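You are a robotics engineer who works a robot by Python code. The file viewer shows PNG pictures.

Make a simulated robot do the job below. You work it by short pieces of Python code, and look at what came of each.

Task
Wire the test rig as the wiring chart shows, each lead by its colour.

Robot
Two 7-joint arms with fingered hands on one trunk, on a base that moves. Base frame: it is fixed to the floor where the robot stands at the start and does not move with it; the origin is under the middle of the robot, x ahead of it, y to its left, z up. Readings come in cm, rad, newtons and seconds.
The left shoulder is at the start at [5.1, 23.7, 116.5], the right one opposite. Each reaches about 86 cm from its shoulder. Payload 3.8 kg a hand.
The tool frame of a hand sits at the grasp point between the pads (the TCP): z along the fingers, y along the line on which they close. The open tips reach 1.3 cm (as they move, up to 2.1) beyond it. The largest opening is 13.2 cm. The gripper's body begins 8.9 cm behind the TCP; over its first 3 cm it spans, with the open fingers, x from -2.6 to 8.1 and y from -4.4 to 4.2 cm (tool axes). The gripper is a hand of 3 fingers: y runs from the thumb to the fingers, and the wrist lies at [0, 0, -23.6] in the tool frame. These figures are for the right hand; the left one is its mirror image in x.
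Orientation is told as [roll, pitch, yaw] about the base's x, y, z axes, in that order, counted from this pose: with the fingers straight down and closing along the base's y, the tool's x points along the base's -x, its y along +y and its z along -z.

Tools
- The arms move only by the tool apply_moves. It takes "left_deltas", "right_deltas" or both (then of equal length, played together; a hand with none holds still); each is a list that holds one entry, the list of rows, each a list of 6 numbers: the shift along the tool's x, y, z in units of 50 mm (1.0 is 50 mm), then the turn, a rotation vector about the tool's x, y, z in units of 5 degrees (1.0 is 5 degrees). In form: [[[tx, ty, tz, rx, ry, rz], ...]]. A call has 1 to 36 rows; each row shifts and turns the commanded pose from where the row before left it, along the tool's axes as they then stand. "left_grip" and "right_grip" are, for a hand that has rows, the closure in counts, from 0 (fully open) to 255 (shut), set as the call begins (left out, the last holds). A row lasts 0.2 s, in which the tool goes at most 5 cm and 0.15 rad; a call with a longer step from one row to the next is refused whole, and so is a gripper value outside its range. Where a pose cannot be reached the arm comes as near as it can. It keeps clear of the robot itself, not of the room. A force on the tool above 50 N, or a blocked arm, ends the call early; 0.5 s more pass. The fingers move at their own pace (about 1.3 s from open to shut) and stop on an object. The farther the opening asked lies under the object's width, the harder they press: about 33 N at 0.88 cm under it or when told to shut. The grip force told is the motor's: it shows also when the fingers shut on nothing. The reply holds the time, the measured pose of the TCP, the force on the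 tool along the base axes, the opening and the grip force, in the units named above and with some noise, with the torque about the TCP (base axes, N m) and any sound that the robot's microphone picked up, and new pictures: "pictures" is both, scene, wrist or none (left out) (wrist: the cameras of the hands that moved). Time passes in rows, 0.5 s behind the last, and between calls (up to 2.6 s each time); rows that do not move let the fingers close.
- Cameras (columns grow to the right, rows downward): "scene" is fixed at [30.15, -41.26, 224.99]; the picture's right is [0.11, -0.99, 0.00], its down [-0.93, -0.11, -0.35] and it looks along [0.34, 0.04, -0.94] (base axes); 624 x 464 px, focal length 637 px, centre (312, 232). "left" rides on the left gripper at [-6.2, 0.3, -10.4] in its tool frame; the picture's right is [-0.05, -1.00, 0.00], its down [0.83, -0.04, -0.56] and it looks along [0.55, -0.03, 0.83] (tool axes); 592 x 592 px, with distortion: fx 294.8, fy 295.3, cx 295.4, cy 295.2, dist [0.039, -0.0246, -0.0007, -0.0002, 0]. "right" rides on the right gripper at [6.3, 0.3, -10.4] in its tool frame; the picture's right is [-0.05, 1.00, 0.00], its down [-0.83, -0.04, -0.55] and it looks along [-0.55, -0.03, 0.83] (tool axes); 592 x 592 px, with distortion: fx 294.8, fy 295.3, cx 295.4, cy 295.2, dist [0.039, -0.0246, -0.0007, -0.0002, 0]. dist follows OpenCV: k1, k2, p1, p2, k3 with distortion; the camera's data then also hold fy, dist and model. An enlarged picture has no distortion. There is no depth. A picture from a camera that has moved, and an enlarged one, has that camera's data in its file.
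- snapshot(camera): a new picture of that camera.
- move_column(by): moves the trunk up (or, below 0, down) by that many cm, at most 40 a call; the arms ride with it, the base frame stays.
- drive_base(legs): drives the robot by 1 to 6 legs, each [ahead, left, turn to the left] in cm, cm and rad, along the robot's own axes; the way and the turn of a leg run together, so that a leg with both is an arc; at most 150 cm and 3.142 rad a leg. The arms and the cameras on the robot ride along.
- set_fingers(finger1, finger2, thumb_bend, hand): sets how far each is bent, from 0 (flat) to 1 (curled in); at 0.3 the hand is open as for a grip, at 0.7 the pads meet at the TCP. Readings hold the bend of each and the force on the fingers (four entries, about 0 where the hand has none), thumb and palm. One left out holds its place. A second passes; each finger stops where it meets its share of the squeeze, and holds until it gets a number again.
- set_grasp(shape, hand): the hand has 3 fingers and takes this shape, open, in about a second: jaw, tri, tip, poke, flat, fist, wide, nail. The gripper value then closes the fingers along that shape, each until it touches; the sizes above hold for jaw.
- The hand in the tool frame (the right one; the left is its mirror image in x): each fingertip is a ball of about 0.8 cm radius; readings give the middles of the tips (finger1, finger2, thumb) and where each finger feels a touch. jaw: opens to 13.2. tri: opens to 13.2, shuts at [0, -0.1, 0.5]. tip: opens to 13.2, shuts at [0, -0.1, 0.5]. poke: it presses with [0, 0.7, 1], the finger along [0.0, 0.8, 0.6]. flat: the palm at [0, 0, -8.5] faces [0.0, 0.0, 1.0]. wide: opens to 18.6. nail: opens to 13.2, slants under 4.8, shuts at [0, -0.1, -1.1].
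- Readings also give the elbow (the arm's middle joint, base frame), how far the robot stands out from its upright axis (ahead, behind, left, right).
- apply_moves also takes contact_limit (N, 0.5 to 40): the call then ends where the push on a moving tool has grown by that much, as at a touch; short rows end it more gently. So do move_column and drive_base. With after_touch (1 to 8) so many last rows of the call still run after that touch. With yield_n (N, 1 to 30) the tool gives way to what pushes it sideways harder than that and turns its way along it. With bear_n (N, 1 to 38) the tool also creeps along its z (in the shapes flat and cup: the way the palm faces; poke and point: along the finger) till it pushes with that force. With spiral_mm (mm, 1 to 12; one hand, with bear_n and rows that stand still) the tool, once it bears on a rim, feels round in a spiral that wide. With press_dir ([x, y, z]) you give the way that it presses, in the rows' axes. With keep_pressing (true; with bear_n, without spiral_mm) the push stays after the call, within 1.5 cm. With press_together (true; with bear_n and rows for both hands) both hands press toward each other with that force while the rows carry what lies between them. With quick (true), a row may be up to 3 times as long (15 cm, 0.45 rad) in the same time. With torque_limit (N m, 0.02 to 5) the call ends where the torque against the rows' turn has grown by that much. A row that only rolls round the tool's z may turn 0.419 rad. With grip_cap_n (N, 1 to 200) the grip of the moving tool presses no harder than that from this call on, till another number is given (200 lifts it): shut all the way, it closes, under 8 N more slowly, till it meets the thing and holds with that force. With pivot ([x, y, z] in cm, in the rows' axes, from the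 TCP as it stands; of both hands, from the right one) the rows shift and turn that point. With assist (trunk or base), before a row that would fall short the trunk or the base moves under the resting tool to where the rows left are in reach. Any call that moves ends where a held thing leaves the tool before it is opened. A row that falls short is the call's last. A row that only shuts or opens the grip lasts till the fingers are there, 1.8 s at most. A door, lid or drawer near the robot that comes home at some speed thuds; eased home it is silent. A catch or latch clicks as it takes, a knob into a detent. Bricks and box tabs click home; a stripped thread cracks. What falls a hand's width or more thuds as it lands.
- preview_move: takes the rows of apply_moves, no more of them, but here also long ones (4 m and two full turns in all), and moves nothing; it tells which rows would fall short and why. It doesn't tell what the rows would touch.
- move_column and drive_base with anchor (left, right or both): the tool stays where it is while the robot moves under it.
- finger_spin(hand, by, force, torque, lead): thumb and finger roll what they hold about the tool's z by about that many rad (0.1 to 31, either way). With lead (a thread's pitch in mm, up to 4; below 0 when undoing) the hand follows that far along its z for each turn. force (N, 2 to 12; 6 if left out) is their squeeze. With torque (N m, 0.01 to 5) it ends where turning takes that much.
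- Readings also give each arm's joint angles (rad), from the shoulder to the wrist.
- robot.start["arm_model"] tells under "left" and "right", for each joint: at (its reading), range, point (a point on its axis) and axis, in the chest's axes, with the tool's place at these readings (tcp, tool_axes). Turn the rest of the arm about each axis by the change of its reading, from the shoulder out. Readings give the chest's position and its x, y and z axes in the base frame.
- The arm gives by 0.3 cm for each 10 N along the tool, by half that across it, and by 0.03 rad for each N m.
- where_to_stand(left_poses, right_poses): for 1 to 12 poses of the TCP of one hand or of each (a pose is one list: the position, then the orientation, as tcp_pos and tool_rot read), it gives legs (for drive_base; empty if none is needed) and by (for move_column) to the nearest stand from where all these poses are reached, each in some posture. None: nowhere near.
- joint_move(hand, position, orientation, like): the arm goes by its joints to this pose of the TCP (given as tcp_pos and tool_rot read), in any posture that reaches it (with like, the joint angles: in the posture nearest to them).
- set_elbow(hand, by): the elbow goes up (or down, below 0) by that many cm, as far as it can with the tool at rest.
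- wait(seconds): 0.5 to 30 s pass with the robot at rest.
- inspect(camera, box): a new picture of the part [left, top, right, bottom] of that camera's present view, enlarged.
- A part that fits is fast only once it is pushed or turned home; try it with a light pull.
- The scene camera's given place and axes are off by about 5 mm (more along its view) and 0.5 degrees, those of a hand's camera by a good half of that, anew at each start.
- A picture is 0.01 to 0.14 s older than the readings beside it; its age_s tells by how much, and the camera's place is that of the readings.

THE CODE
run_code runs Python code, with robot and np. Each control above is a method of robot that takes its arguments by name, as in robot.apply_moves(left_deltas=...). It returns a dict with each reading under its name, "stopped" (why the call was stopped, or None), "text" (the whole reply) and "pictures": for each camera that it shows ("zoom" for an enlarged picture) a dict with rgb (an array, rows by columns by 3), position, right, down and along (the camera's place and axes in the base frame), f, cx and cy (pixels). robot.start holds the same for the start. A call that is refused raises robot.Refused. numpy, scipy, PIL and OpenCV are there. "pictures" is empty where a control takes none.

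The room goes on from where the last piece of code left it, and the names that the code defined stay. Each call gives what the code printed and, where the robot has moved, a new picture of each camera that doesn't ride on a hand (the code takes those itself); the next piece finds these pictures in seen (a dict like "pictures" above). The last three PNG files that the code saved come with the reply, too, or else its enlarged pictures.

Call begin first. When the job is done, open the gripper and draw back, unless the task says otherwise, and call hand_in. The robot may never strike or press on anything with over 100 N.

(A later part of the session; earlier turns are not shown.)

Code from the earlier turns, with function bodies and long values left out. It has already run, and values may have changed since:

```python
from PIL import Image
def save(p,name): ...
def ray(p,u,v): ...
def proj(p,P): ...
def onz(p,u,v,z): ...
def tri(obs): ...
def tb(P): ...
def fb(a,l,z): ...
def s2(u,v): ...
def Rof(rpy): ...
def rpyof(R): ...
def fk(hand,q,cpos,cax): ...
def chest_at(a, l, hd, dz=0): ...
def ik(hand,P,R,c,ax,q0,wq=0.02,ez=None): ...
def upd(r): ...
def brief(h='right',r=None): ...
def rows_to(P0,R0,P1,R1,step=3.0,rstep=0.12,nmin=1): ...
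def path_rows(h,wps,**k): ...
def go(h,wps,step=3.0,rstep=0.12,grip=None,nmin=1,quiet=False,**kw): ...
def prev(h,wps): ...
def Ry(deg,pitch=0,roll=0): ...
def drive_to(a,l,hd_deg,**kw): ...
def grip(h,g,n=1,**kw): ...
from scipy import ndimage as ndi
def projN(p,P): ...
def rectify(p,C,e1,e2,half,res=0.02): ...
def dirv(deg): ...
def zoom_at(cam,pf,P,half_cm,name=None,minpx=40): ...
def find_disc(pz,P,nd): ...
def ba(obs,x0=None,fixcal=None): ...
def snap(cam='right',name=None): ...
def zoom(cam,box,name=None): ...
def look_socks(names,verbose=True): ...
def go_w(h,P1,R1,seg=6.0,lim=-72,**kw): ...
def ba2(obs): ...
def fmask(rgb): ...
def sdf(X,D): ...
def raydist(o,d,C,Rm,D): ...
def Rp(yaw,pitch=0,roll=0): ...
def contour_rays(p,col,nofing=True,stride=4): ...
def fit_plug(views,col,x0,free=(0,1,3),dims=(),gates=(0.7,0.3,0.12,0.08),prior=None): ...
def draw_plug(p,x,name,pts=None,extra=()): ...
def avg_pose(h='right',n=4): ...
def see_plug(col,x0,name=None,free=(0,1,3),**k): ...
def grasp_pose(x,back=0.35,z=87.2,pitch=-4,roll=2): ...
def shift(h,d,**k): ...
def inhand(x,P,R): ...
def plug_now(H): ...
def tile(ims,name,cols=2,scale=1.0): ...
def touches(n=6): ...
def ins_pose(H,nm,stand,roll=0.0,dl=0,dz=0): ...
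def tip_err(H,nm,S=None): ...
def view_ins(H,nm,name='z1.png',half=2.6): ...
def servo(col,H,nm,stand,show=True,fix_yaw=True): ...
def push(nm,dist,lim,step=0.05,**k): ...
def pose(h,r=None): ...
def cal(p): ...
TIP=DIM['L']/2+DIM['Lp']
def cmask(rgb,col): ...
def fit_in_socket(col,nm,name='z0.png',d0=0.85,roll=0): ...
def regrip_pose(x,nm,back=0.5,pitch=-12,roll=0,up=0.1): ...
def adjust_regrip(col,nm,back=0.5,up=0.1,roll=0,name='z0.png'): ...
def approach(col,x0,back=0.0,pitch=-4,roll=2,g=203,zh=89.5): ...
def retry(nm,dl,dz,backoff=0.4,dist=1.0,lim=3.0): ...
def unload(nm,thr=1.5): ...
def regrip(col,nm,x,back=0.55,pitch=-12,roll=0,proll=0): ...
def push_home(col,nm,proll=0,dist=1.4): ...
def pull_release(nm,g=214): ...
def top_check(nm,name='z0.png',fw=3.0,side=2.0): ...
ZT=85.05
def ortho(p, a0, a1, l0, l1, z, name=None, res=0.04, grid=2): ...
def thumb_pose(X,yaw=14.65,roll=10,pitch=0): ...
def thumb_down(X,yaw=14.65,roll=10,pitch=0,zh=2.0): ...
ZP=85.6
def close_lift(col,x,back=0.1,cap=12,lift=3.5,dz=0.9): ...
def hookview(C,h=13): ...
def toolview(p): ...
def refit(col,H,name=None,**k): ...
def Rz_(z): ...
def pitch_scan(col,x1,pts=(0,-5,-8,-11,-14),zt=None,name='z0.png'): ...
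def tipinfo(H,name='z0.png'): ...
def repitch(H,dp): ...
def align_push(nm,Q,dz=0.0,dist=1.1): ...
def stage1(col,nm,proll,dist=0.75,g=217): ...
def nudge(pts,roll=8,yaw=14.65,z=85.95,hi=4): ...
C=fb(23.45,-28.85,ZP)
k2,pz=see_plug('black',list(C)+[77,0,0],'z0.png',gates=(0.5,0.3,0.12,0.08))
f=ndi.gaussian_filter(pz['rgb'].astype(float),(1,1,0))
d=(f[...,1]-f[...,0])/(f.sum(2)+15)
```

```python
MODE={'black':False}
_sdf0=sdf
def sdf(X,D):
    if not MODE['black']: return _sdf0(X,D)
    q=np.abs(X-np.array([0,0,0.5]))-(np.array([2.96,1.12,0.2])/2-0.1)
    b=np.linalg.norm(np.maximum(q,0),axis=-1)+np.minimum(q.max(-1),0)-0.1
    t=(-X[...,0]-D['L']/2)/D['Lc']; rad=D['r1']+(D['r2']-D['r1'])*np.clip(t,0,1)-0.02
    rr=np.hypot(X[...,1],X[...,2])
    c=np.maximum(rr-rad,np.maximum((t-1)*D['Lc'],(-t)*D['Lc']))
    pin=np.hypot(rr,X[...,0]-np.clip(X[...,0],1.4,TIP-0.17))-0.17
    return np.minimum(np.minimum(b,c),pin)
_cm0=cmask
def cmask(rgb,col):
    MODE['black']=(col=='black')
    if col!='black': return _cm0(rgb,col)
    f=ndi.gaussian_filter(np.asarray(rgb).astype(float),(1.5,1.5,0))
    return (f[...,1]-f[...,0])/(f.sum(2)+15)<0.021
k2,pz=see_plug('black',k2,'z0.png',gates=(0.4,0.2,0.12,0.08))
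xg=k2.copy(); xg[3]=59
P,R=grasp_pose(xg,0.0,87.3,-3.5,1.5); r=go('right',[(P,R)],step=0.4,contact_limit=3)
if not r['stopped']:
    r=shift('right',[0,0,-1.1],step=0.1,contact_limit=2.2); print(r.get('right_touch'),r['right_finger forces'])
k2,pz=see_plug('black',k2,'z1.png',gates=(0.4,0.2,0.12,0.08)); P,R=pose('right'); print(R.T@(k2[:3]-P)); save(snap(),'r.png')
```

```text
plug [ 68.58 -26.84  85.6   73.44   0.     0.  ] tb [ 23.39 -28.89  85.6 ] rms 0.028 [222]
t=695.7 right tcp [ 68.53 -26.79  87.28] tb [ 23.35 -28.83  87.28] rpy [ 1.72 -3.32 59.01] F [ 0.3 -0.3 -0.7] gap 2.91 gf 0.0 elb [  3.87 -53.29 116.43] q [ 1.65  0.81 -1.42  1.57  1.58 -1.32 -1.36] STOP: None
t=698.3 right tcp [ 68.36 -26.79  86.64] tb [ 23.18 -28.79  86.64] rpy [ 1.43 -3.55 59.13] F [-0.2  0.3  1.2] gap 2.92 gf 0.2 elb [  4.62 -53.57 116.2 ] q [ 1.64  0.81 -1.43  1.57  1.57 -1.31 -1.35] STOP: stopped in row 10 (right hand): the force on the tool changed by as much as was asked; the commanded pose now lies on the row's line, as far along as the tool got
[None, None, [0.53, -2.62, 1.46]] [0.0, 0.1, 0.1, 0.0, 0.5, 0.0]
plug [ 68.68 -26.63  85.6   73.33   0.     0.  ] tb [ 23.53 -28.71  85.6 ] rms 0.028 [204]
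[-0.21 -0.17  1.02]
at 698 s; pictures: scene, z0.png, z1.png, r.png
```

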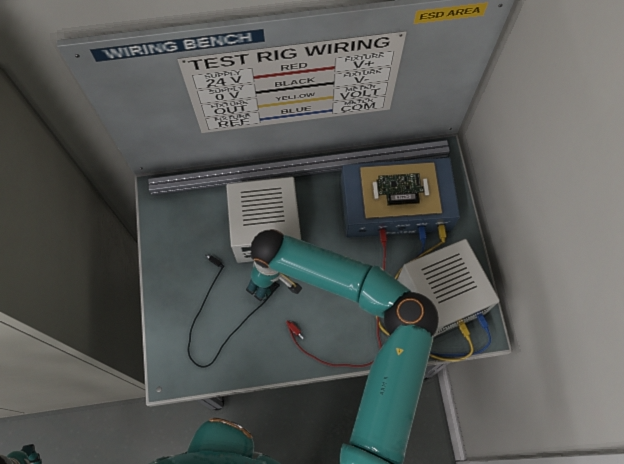

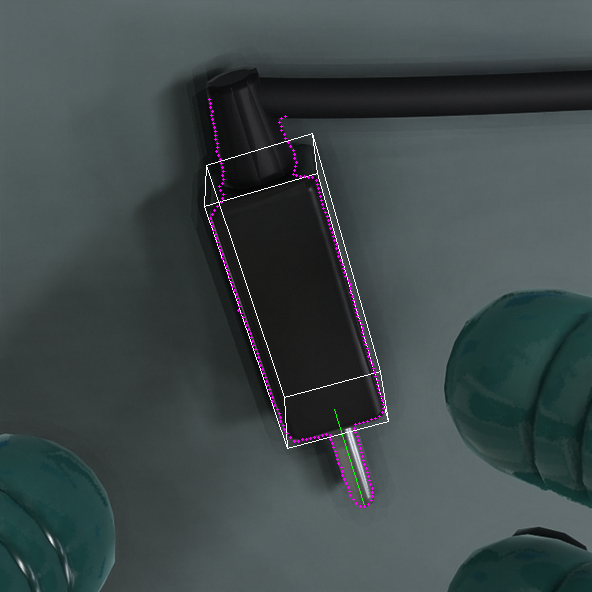

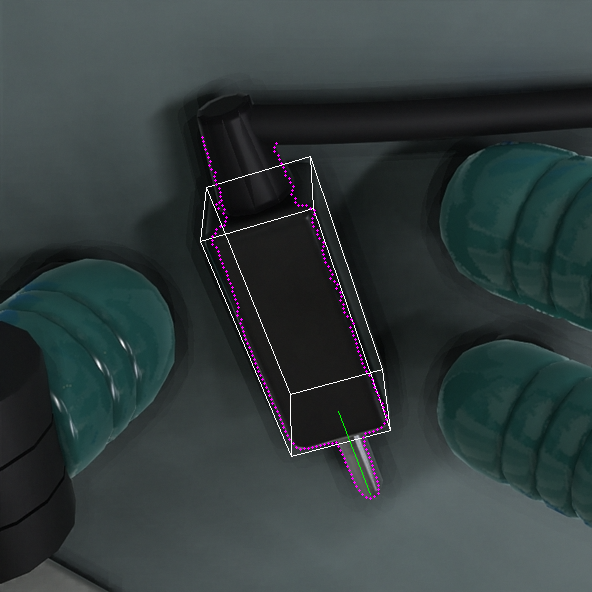

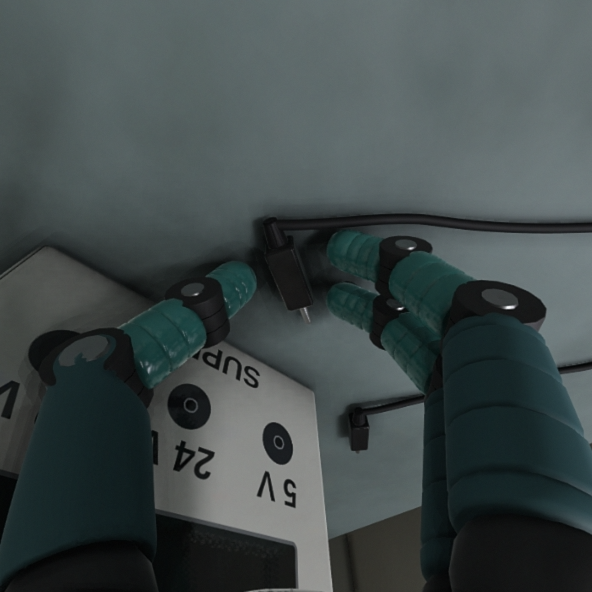

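```python
grip('right',229,n=2); grip('right',215,n=2)
k2[3]=61
H=close_lift('black',k2,back=0.06,cap=12,dz=0.93); tipinfo(H);
```

```text
grip 229 gap 1.31 gf 3.3 tips [[1.12, 1.26, 0.35], [-1.26, 1.43, 0.34], [0.07, -1.4, 0.3]] bend [0.68, 0.67, 0.67] ff [1.8, 1.8, 0.0, 0.0, 3.7, 0.0] None
grip 215 gap 1.98 gf 0.1 tips [[1.16, 1.81, 0.61], [-1.17, 1.79, 0.49], [-0.04, -1.9, 0.39]] bend [0.64, 0.64, 0.64] ff [0.1, 0.0, 0.0, 0.1, 0.2, 0.1] None
plug [ 68.56 -26.69  85.71  62.09   0.     0.  ] tb [ 23.4  -28.74  85.71] rms 0.036 [212]
c [-0.11 -0.1   0.91]
grip 255 gap 0.7 gf 5.7 tips [[1.18, 1.17, 0.62], [-1.24, 1.24, 0.63], [-0.08, -1.34, 0.5]] bend [0.67, 0.67, 0.68] ff [1.4, 1.3, 0.1, 0.1, 3.1, 0.0] None
tips [[1.27, 1.08, 0.45], [-1.19, 1.18, 0.57], [-0.01, -1.32, 0.35]] touch [[1.14, 0.48, 0.54], [-1.18, 0.48, 0.5], [0.04, -0.7, 0.42]] F [-0.15  0.2  -0.1 ] [5.4, 5.0, 0.1, 0.0, 10.5, 0.1] gap 0.83
plug [ 68.67 -26.7   85.69  59.34   0.     0.  ] tb [ 23.51 -28.78  85.69] rms 0.033 [135]
held [-0.16 -0.19  0.91] axis [-1.    0.01  0.06]
t=704.4 right tcp [ 68.4  -26.95  90.07] tb [ 23.18 -28.95  90.07] rpy [ 1.6  -3.55 58.96] F [ 0.1 -0.4 -0.9] gap 0.83 gf 12.0 elb [  3.98 -53.56 118.02] q [ 1.68  0.84 -1.39  1.59  1.61 -1.36 -1.35] STOP: None
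tips [[1.27, 1.08, 0.45], [-1.19, 1.18, 0.57], [-0.01, -1.32, 0.35]] touch [[1.16, 0.48, 0.52], [-1.16, 0.47, 0.48], [0.02, -0.68, 0.44]] F [ 0.25  0.3  -0.05] [5.2, 5.1, 0.0, 0.1, 10.4, 0.1] gap 0.83
held [-0.74 -0.2   0.91] axis [-1.    0.01  0.06] rms 0.04 [86]
tip px [310.17 483.98] rear top px [286.66 207.42]
at 705 s; pictures: scene, z1.png, z0.png
```

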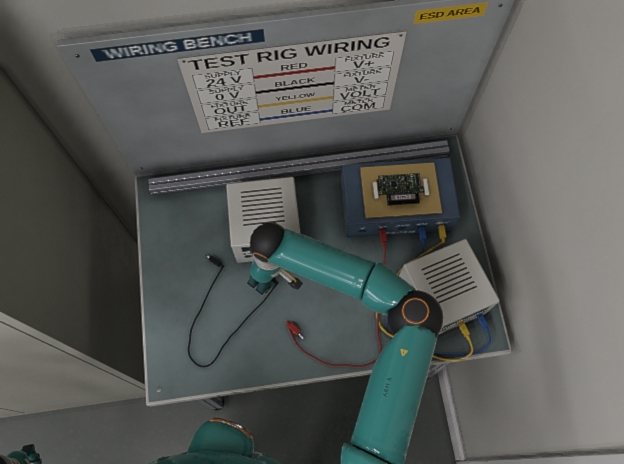

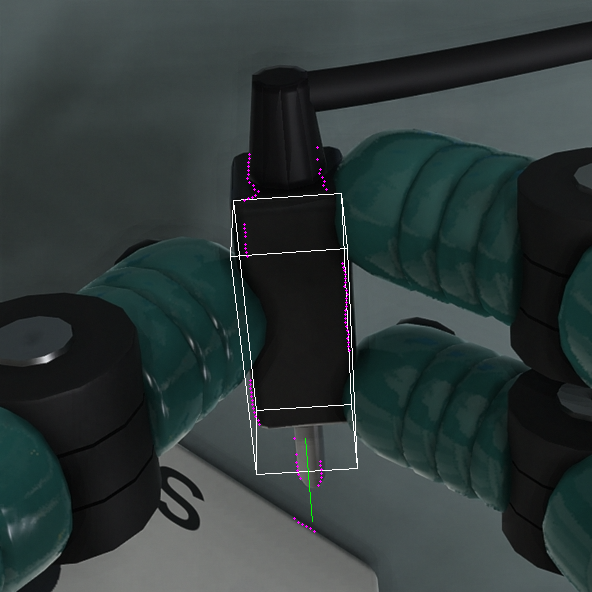

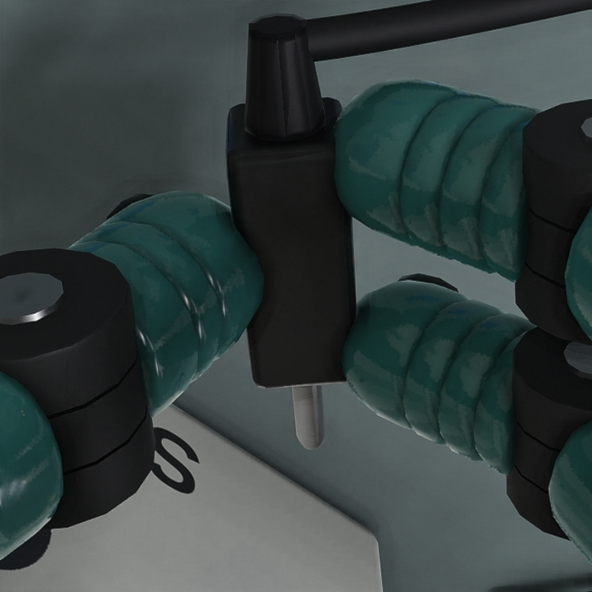

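```python
H['c']=np.array([-0.16,-0.19,0.91]); GB=dict(gates=(0.15,0.1,0.08))
go('right',[(fb(21,-31,91.5),Ry(45,-3.5,1.5)),(fb(20,-41,92),Ry(15,-3.5,1.5))],step=1.2,quiet=True)
H=refit('black',H,'z2.png',**GB); P,R=ins_pose(H,'V-',1.3,roll=-3)
r=go('right',[(P+[0,0,2]-1.5*dirv(10.9),R),(P,R)],step=0.8,contact_limit=3.5)
upd(robot.wait(seconds=0.5)); Q=look_socks(['V-']); tipinfo(H); pz=view_ins(H,'V-'); touches(1)
```

```text
held [-0.14 -0.16  0.91] axis [-1.    0.02  0.06] rms 0.032 [135]
t=714.3 right tcp [ 77.28 -47.2   90.34] tb [ 26.65 -50.79  90.34] rpy [-1.38 -3.38  9.97] F [ 0.  -0.2 -0.6] gap 0.85 gf 12.1 elb [ -1.96 -61.46 118.6 ] q [ 1.59  1.13 -1.4   1.4   1.62 -1.36 -0.98] STOP: None
   V- [ 81.79 -46.51  89.36] d [ 0.02 -0.12  0.05] 0.903 0.007
tip px [313.17 489.45] rear top px [286.08 203.34]
tip px [287.82 265.34] sock px [309.62 372.36] err [-1.43 -0.1   0.09] -0.13123083035404548 -0.035301300308359505
tips [[1.27, 1.08, 0.45], [-1.19, 1.18, 0.57], [-0.01, -1.32, 0.35]] touch [[1.17, 0.58, 0.52], [-1.05, 0.49, 0.48], [0.03, -0.75, 0.46]] F [-0.9  0.4  0.4] [5.4, 6.2, 0.0, 0.1, 11.2, 0.0] gap 0.85
at 715 s; pictures: scene, z2.png, z0.png, z1.png
```

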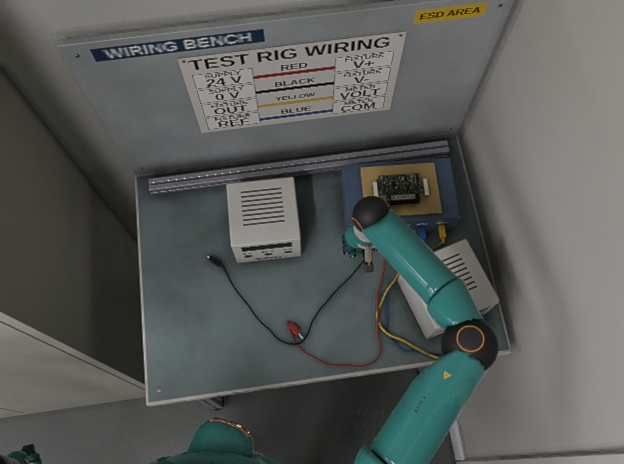

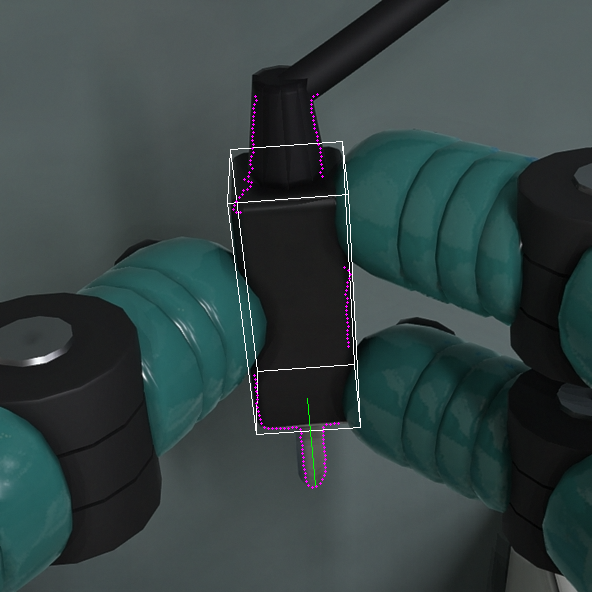

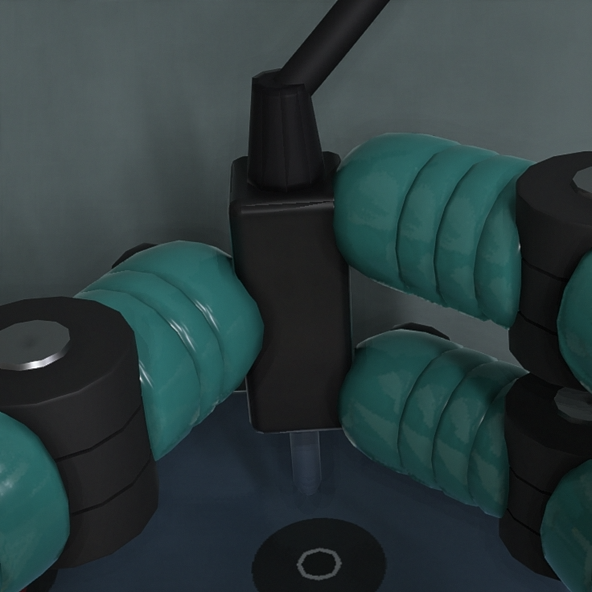

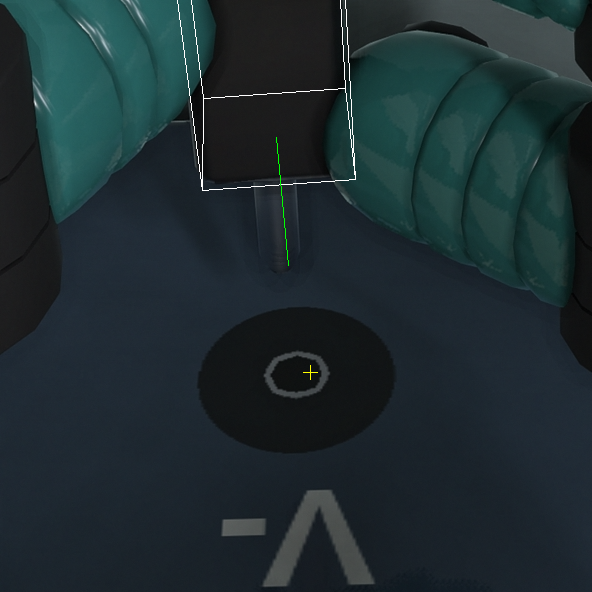

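```python
H['c'][1]-=0.06
align_push('V-',Q['V-'],dz=-0.08)
```

```text
[-1.44 -0.07  0.08]
tip px [284.12 293.32] sock px [309.32 353.46] err [-0.54 -0.19 -0.22] -0.18822703188785717 0.08808153062076857
moved 1.08 F(n,l,z) [-1.94 -0.54 -0.7 ] ff [5.6, 5.3, 0.1, 0.0, 11.1, 0.0] gap 0.85  []
tip px [294.94 343.75] sock px [297.87 298.8 ] err [ 0.54 -0.07 -0.01] -0.19046420233535066 0.15038936556344099
[[1.14, 0.52, 0.54], [-1.17, 0.43, 0.49], [0.01, -0.71, 0.37]]
at 721 s; pictures: scene, z0.png, z1.png
```

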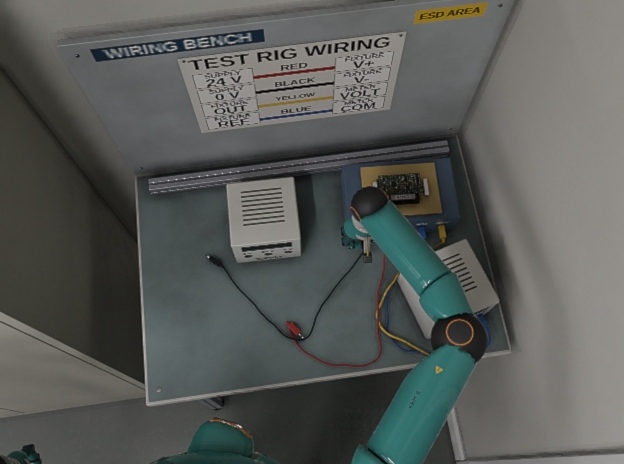

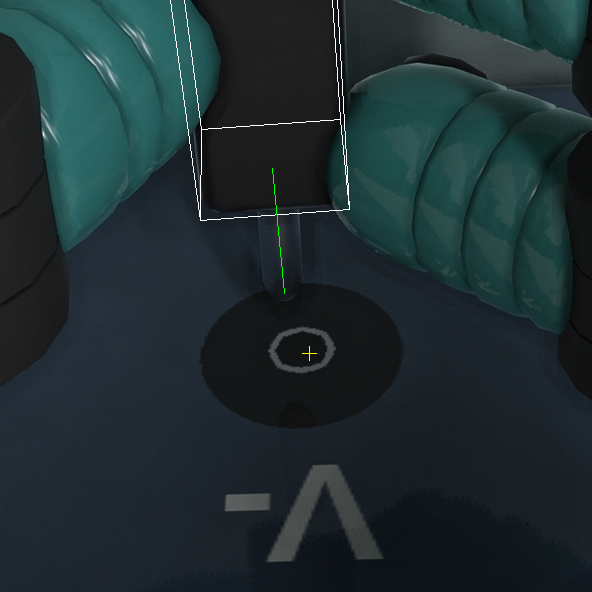

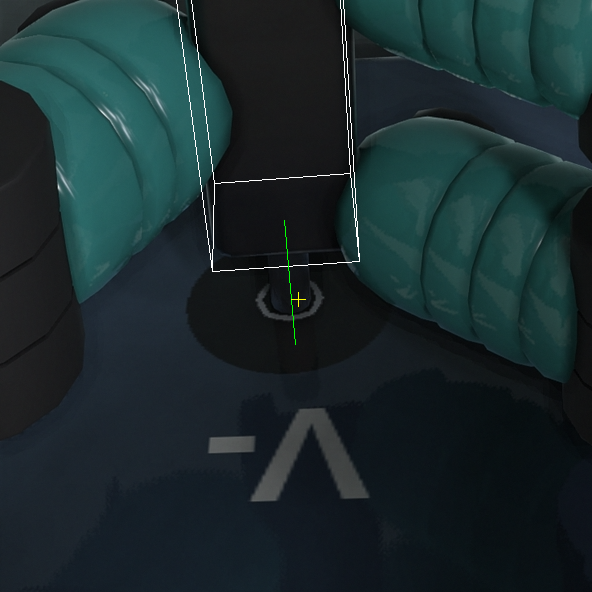

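```python
x=stage1('black','V-',-3,dist=0.65)
```

```text
moved 0.52 F(n,l,z) [-5.93  0.43 -0.3 ] ff [5.7, 5.3, 0.0, 0.0, 11.3, 0.0] gap 0.85  []
[[1.22, 0.49, 0.47], [-1.14, 0.46, 0.47], [-0.07, -0.72, 0.41]]
depth by model [ 1.07 -0.25  0.04]
unloaded F -0.4
grip 217 gap 1.83 gf 0.1 tips [[1.22, 1.77, 0.47], [-1.18, 1.79, 0.5], [-0.09, -1.8, 0.47]] bend [0.64, 0.64, 0.65] ff [0.1, 0.0, 0.0, 0.0, 0.0, 0.0] None
plug [ 79.81 -46.9   89.31   9.81   0.    -3.  ] tb [ 29.17 -51.14  89.31] rms 0.049 [200]
depth 0.9 lat -0.13 yaw -1.1
[-0.06 -0.19  0.9 ]
at 727 s; pictures: scene, z0.png, z1.png
```

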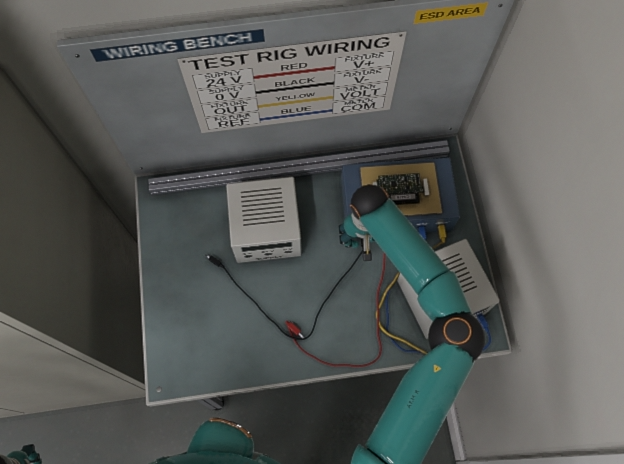

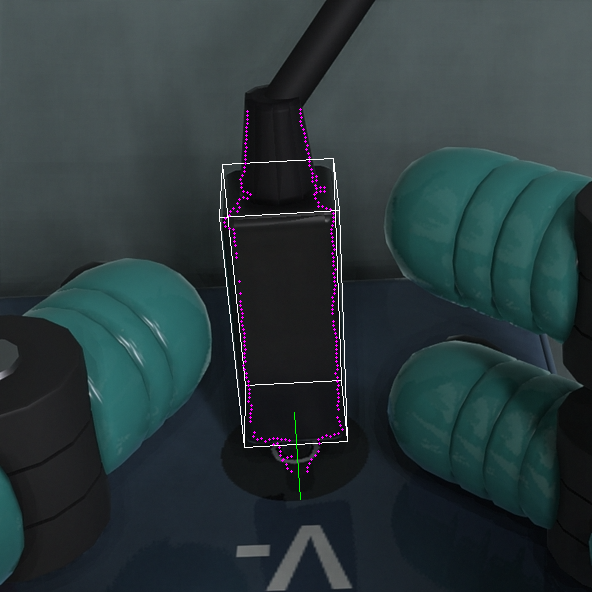

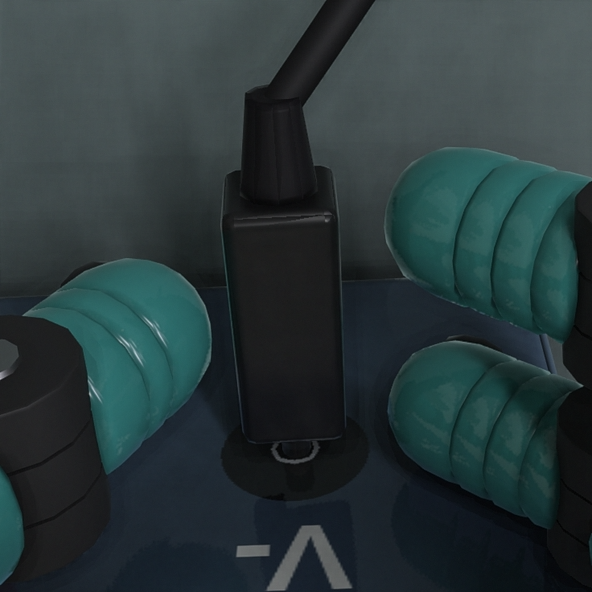

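```python
if regrip('black','V-',x,back=0.55,pitch=-9,roll=-3,proll=-3):
    r=push_home('black','V-',-3)
```

```text
None
plug [ 79.72 -46.72  89.31   9.3    0.    -3.  ] tb [ 29.14 -50.95  89.31] rms 0.053 [182]
depth 0.85 lat 0.06 yaw -1.6
adj [-0.04 -0.06  0.13]
plug [ 79.79 -46.77  89.31   9.21   0.    -3.  ] tb [ 29.19 -51.01  89.31] rms 0.049 [164]
depth 0.91 lat -0.0 yaw -1.7
adj [ 0.01  0.04 -0.04]
grip 255 gap 0.9 gf 13.5 tips [[1.2, 1.14, 0.53], [-1.16, 1.3, 0.52], [0.07, -1.24, 0.44]] bend [0.68, 0.68, 0.68] ff [6.5, 6.4, 0.0, 0.0, 12.5, 0.0] None
[[0.96, 0.61, 0.59], [-1.15, 0.64, 0.53], [0.02, -0.64, 0.45]] [0.1, 1.1, 0.3]
moved 0.65 F(n,l,z) [-5.57  0.67 -0.6 ] ff [6.3, 7.3, 0.0, 0.1, 12.5, 0.1] gap 0.85 stopped in row 18 (right hand): the forc ['heard: snap']
[[1.12, 0.67, 0.47], [-1.2, 0.7, 0.49], [-0.01, -0.55, 0.33]]
plug [ 80.57 -46.68  89.31  12.72   0.    -3.  ] tb [ 29.96 -51.12  89.31] rms 0.038 [103]
depth 1.69 lat -0.06 yaw 1.8
at 735 s; pictures: scene, z0.png, z1.png
```

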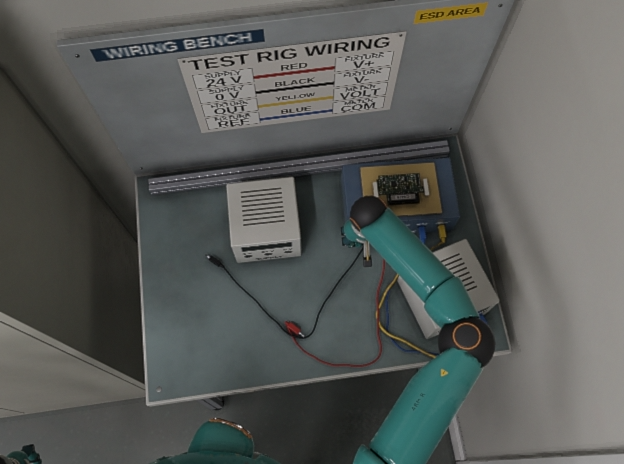

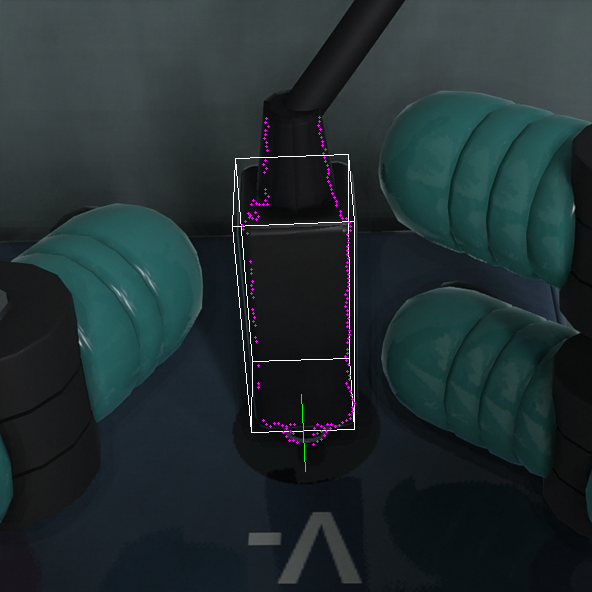

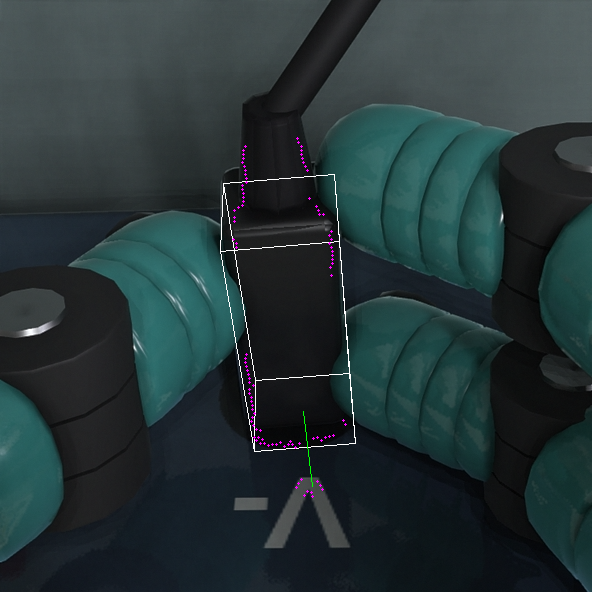

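```python
r=pull_release('V-',g=216)
if not r['stopped']:
    top_check('V-',fw=1.0,side=-1.0)
    go('right',[(fb(18,-42,104),Ry(12)),(fb(12,-33,98),Ry(14.65))],grip=0); upd(robot.wait(seconds=0.5))
    p=snap('right'); pz=zoom('right',[150,60,430,340]); ortho(pz,3,21,-43,-23,ZT+0.45,'o.png',res=0.03,grid=1)
```

```text
unloaded F -0.6
pull F 2.2 []
grip 216 gap 1.8 gf 0.1 tips [[1.23, 1.82, 0.55], [-1.23, 1.78, 0.5], [-0.02, -1.87, 0.42]] bend [0.64, 0.64, 0.65] ff [0.0, 0.0, 0.0, 0.0, 0.1, 0.0] None
t=741.4 right tcp [ 79.33 -47.14  92.5 ] tb [ 28.65 -51.25  92.5 ] rpy [-2.69 -9.05 10.83] F [-0.8 -0.1 -0.8] gap 1.89 gf 0.1 elb [ -2.04 -61.82 119.85] q [ 1.64  1.16 -1.4   1.43  1.56 -1.32 -0.97] STOP: None
t=747.5 right tcp [ 82.95 -47.36 102.35] tb [ 32.1  -52.38 102.35] rpy [-0.46 -0.11 10.83] F [-0.6  1.2  0.2] gap 1.89 gf 0.1 elb [  2.47 -55.45 122.82] q [ 1.83  0.96 -1.36  0.89  1.71 -1.66 -1.29] STOP: None
t=750.7 right tcp [ 58.48 -33.97  97.76] tb [ 11.81 -33.24  97.76] rpy [-0.06 -0.29 14.61] F [-0.7  0.2 -0.1] gap 13.18 gf 0.1 elb [ -1.16 -60.11 123.72] q [ 1.79  1.13 -1.35  2.08  1.74 -1.48 -0.35] STOP: None
at 751 s; pictures: scene, r.png, z0.png, o.png
```

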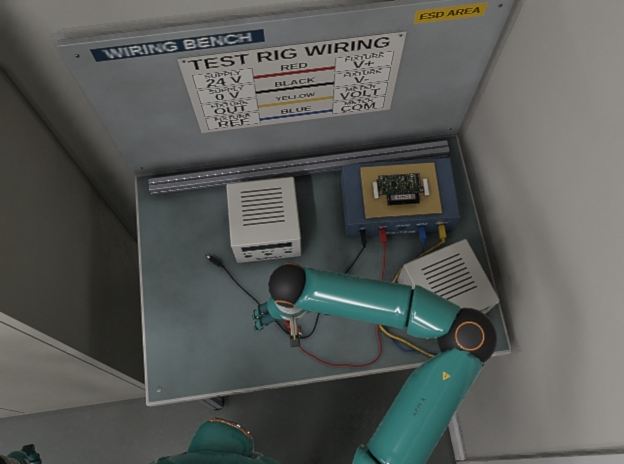

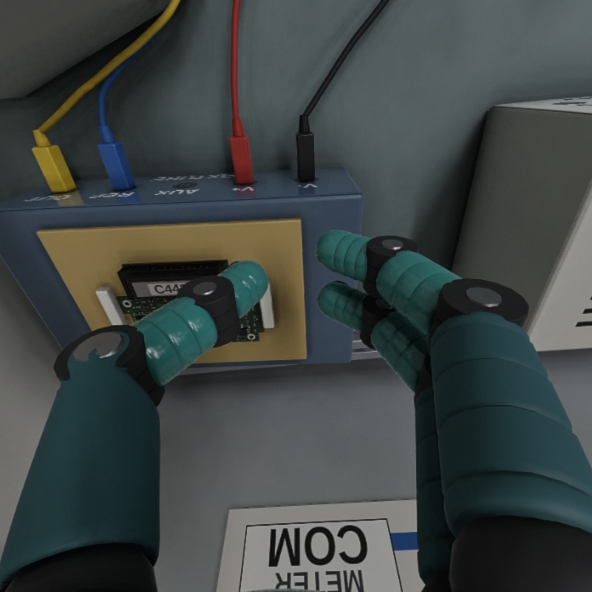

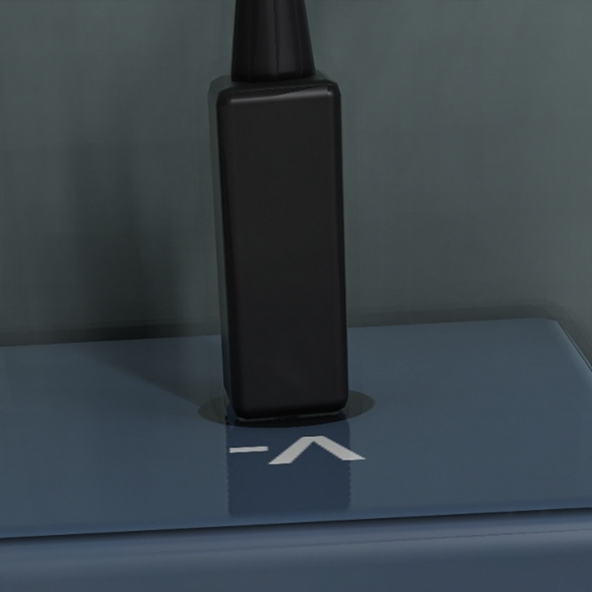

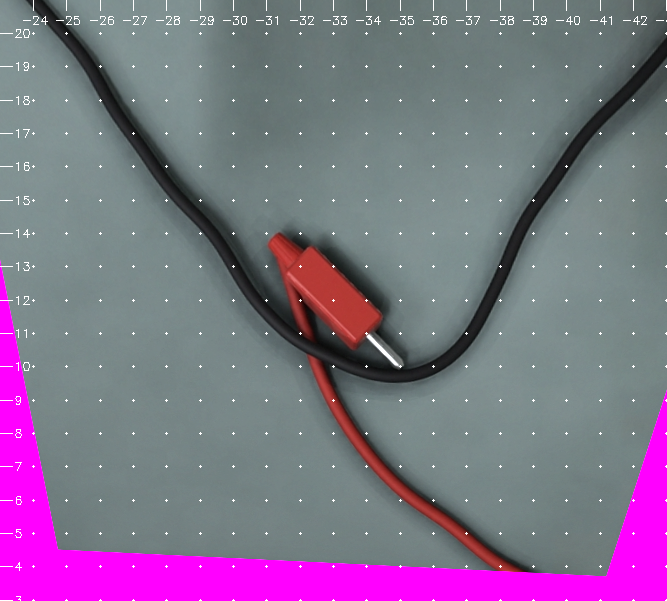

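```python
C=fb(30,-17,ZP)
wps=[(fb(22,-20,100),Ry(45,-3.5,1.5)),(C+[0,0,13]-1.5*dirv(62),Ry(62,-3.5,1.5))]
r=prev('right',wps+[(C+[0,0,1],None)])
if 'short' not in r['text']:
    go('right',wps,grip=207,quiet=True)
    r=go('right',[(C+[0,0,6],None)],step=1,contact_limit=3); upd(robot.wait(seconds=0.5))
    k1,pz=see_plug('black',list(C)+[62,0,0],'z0.png',gates=(0.5,0.3,0.12,0.08)); save(snap(),'r.png')
```

```text
every row is in reach
right fingertips at the last pose, as now bent (base frame): [[64.7, -11.1, 86.2], [65.8, -9.0, 86.4], [78.4, -17.0, 86.0]]
t=756.6 right tcp [ 71.98 -13.69  91.61] tb [ 30.   -17.03  91.61] rpy [ 1.43 -3.38 62.34] F [-0.3 -0.3  0.8] gap 2.43 gf 0.1 elb [  8.24 -39.16 116.93] q [ 1.8   0.39 -1.36  1.    1.64 -1.44 -1.53] STOP: None
plug [ 72.   -13.75  85.6   62.54   0.     0.  ] tb [ 30.   -17.09  85.6 ] rms 0.031 [249]
at 757 s; pictures: scene, z0.png, r.png
```

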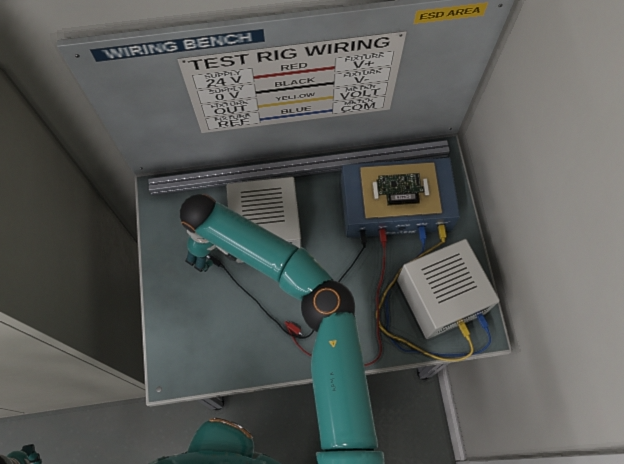

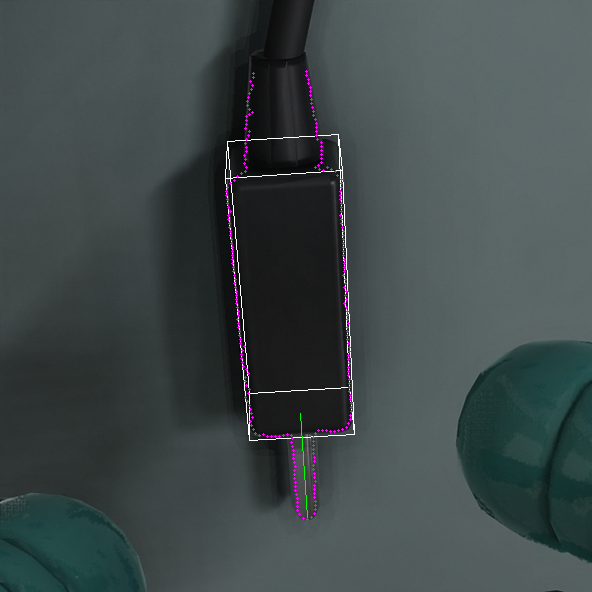

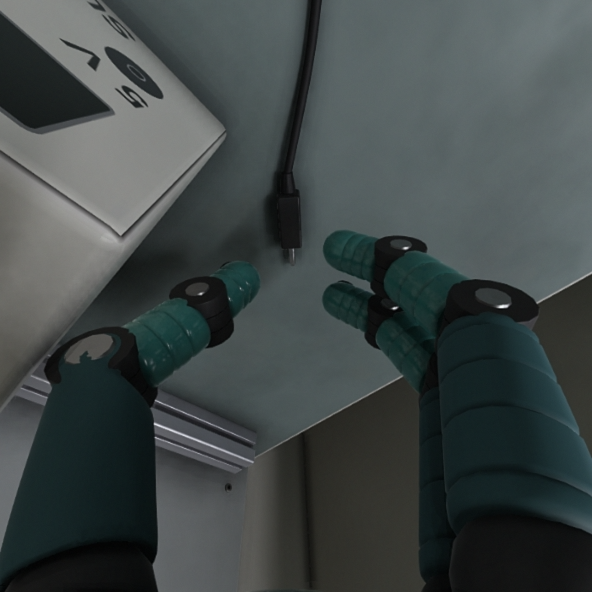

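```python
_see=see_plug
def see_plug(col,x0,name=None,free=(0,1,3),**k):
    if col=='black' and 'gates' not in k: k['gates']=(0.3,0.15,0.1,0.08)
    return _see(col,x0,name,free,**k)
_refit=refit
def refit(col,H,name=None,**k):
    if col=='black' and 'gates' not in k: k['gates']=(0.15,0.1,0.08)
    return _refit(col,H,name,**k)
k1=approach('black',k1,pitch=-3.5,roll=1.5,g=207)
P,R=pose('right')
if abs(P[2]-86.53)<0.2:
    H=close_lift('black',k1,back=0.06,cap=12,dz=0.93); tipinfo(H)
```

```text
None
plug [ 72.04 -13.65  85.6   62.36   0.     0.  ] tb [ 30.06 -17.01  85.6 ] rms 0.028 [234]
None
t=763.0 right tcp [ 72.   -13.81  86.48] tb [ 29.99 -17.15  86.48] rpy [ 1.83 -3.21 62.85] F [-0.4  0.   0.7] gap 2.43 gf 0.1 elb [  7.76 -38.83 114.23] q [ 1.72  0.35 -1.38  0.97  1.59 -1.38 -1.56] STOP: stopped in row 10 (right hand): the force on the tool changed by as much as was asked; the commanded pose now lies on the row's line, as far along as the tool got
[None, None, [0.5, -2.35, 1.43]] [0.1, 0.0, 0.0, 0.1, 0.5, 0.0]
plug [ 71.99 -13.67  85.6   62.27   0.     0.  ] tb [ 30.02 -17.01  85.6 ] rms 0.044 [229]
in tool [-0.05 -0.    0.9 ] yaw off -0.545194868847247
plug [ 72.01 -13.65  85.56  62.35   0.     0.  ] tb [ 30.04 -17.    85.56] rms 0.04 [221]
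c [-0.07 -0.01  0.94]
grip 255 gap 0.76 gf 12.0 tips [[1.14, 1.12, 0.54], [-1.19, 1.14, 0.48], [0.03, -1.25, 0.42]] bend [0.68, 0.68, 0.67] ff [5.8, 5.3, 0.0, 0.2, 11.2, 0.0] None
tips [[1.19, 1.11, 0.55], [-1.19, 1.14, 0.48], [0.03, -1.25, 0.42]] touch [[1.21, 0.49, 0.47], [-1.27, 0.51, 0.49], [0.02, -0.68, 0.38]] F [-0.55  0.5  -0.65] [5.9, 5.7, 0.0, 0.0, 11.5, 0.0] gap 0.68
plug [ 72.14 -13.86  85.79  62.36   0.     0.  ] tb [ 30.11 -17.23  85.79] rms 0.044 [146]
held [-0.03 -0.2   0.86] axis [-1.   -0.01  0.06]
t=767.3 right tcp [ 71.72 -13.82  90.07] tb [ 29.71 -17.09  90.07] rpy [ 1.78 -3.21 62.8 ] F [-0.7 -0.2 -0.3] gap 0.68 gf 12.5 elb [  8.03 -39.01 116.17] q [ 1.77  0.38 -1.34  1.    1.61 -1.44 -1.54] STOP: None
tips [[1.19, 1.11, 0.55], [-1.19, 1.14, 0.48], [0.03, -1.25, 0.42]] touch [[1.17, 0.48, 0.51], [-1.13, 0.45, 0.45], [0.0, -0.7, 0.4]] F [0.4 0.5 0.5] [5.8, 5.7, 0.0, 0.0, 11.5, 0.0] gap 0.68
held [-0.02 -0.18  0.86] axis [-1.    0.01  0.06] rms 0.031 [145]
tip px [311.74 489.41] rear top px [287.53 199.75]
at 768 s; pictures: scene, z1.png, z0.png
```

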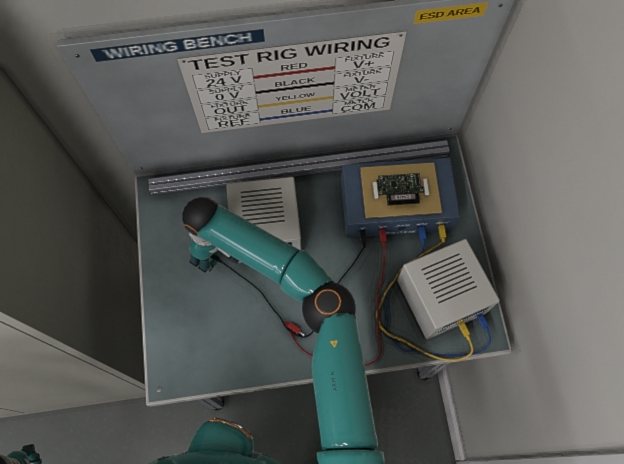

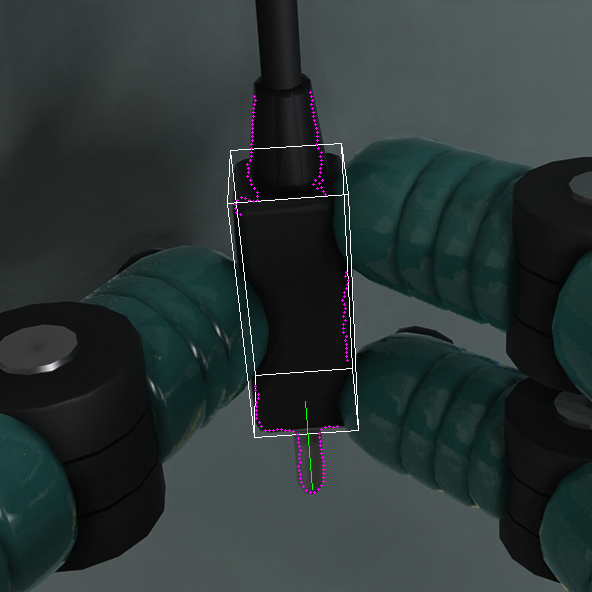

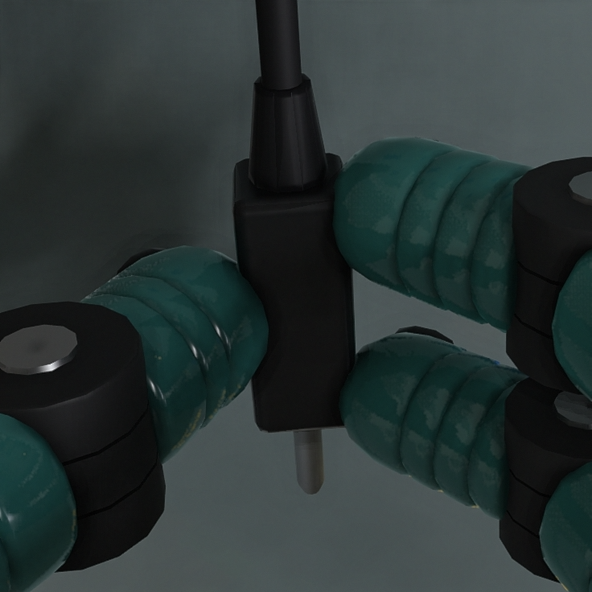

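```python
H['c']=np.array([-0.05,-0.18,0.9])
ims=[]
go('right',[(fb(27,-17,97),Ry(50,-3.5,1.5)),(fb(25,-24,103),Ry(25,-3.5,1.5)),(fb(25,-35,104),Ry(5,-3.5,1.5)),(fb(25,-45,102),Ry(0,-3.5,1.5))],step=1.8,quiet=True); ims.append(zoom('scene',[230,215,410,385]))
go('right',[(fb(24,-44,94),Ry(5,-3.5,1.5)),(fb(23,-40,92),Ry(13,-3.5,1.5))],step=1.5,quiet=True); ims.append(zoom('scene',[230,215,410,385]))
tipinfo(H,'z2.png')
P,R=ins_pose(H,'0V',1.3,roll=-1.5)
r=go('right',[(P+[0,0,1.5]-0.8*dirv(13),R),(P,R)],step=0.8,contact_limit=3.5)
upd(robot.wait(seconds=0.5)); Q=look_socks(['0V']); tipinfo(H); pz=view_ins(H,'0V'); tile(ims,'t.png'); touches(1)
```

```text
tip px [310.41 489.49] rear top px [286.41 200.52]
t=779.9 right tcp [ 70.62 -31.2   90.21] tb [ 24.25 -33.63  90.21] rpy [ 0.34 -3.44 12.78] F [-0.2  0.7 -0.1] gap 0.69 gf 11.6 elb [  2.74 -55.97 117.2 ] q [ 1.65  0.91 -1.36  1.61  1.54 -1.4  -0.6 ] STOP: None
   0V [ 74.88 -30.4   89.33] d [ 0.01 -0.04  0.06] 0.901 0.007
tip px [310.41 489.49] rear top px [286.41 200.52]
tip px [295.39 264.67] sock px [303.83 373.33] err [-1.33 -0.   -0.01] 0.10423246373034978 -0.25899583372629686
tips [[1.21, 0.91, 0.5], [-1.25, 1.04, 0.44], [0.03, -1.25, 0.42]] touch [[1.13, 0.53, 0.46], [-1.17, 0.46, 0.53], [0.01, -0.65, 0.34]] F [-0.8  0.4 -0.3] [6.0, 6.3, 0.0, 0.0, 12.4, 0.1] gap 0.69
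at 783 s; pictures: scene, z0.png, z1.png, t.png
```

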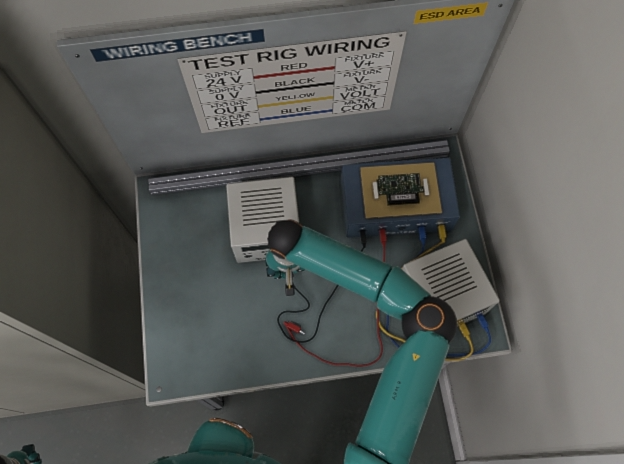

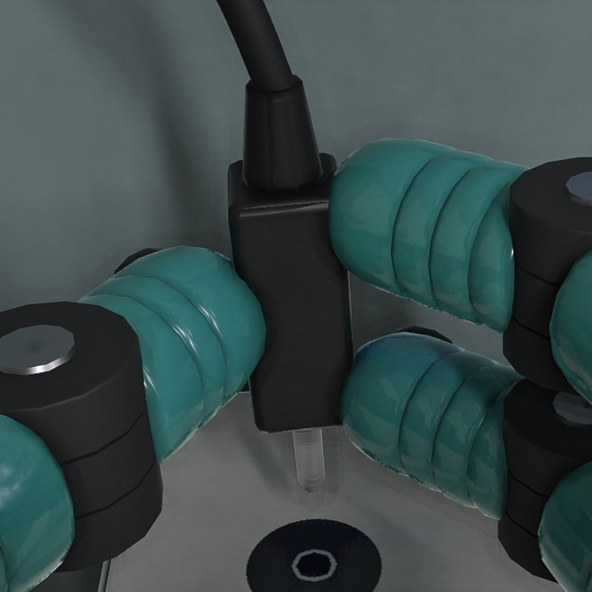

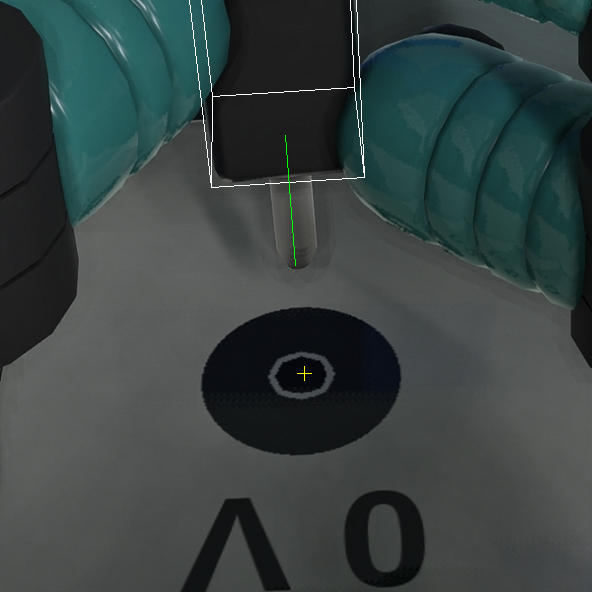

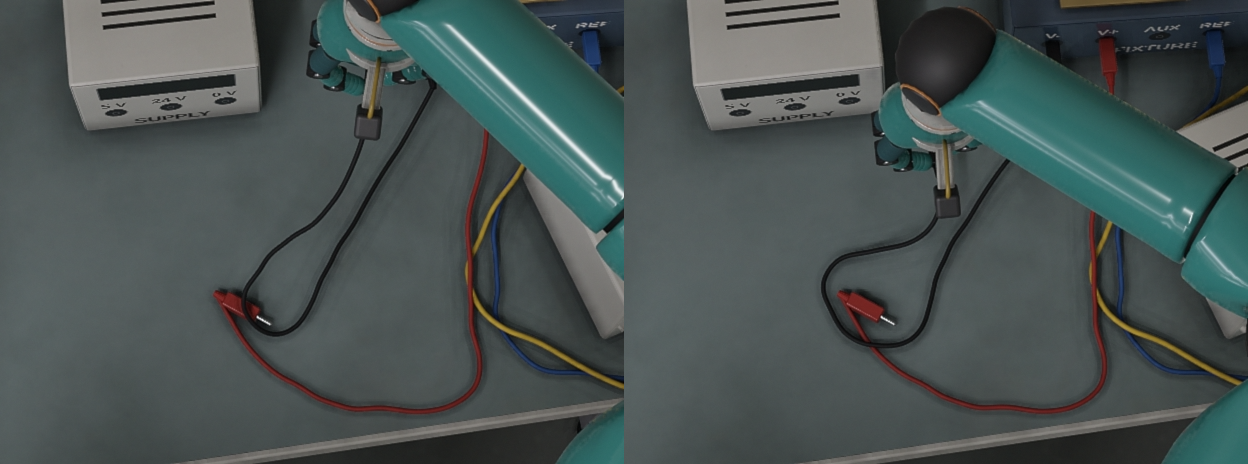

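```python
align_push('0V',Q['0V'],dz=-0.05)
```

```text
[-1.34  0.03 -0.  ]
tip px [292.7  292.18] sock px [302.7  346.87] err [-0.59 -0.06 -0.09] 0.14698169020773655 -0.2942850532953378
moved 0.94 F(n,l,z) [-0.29  0.07 -0.5 ] ff [6.0, 6.6, 0.0, 0.1, 12.6, 0.0] gap 0.73 stopped in row 22 (right hand): the forc []
tip px [300.69 345.44] sock px [295.03 299.5 ] err [0.44 0.02 0.13] 0.10785634310964909 -0.4371379014914578
[[1.08, 0.55, 0.56], [-1.26, 0.5, 0.46], [0.01, -0.67, 0.34]]
at 790 s; pictures: scene, z0.png, z1.png
```

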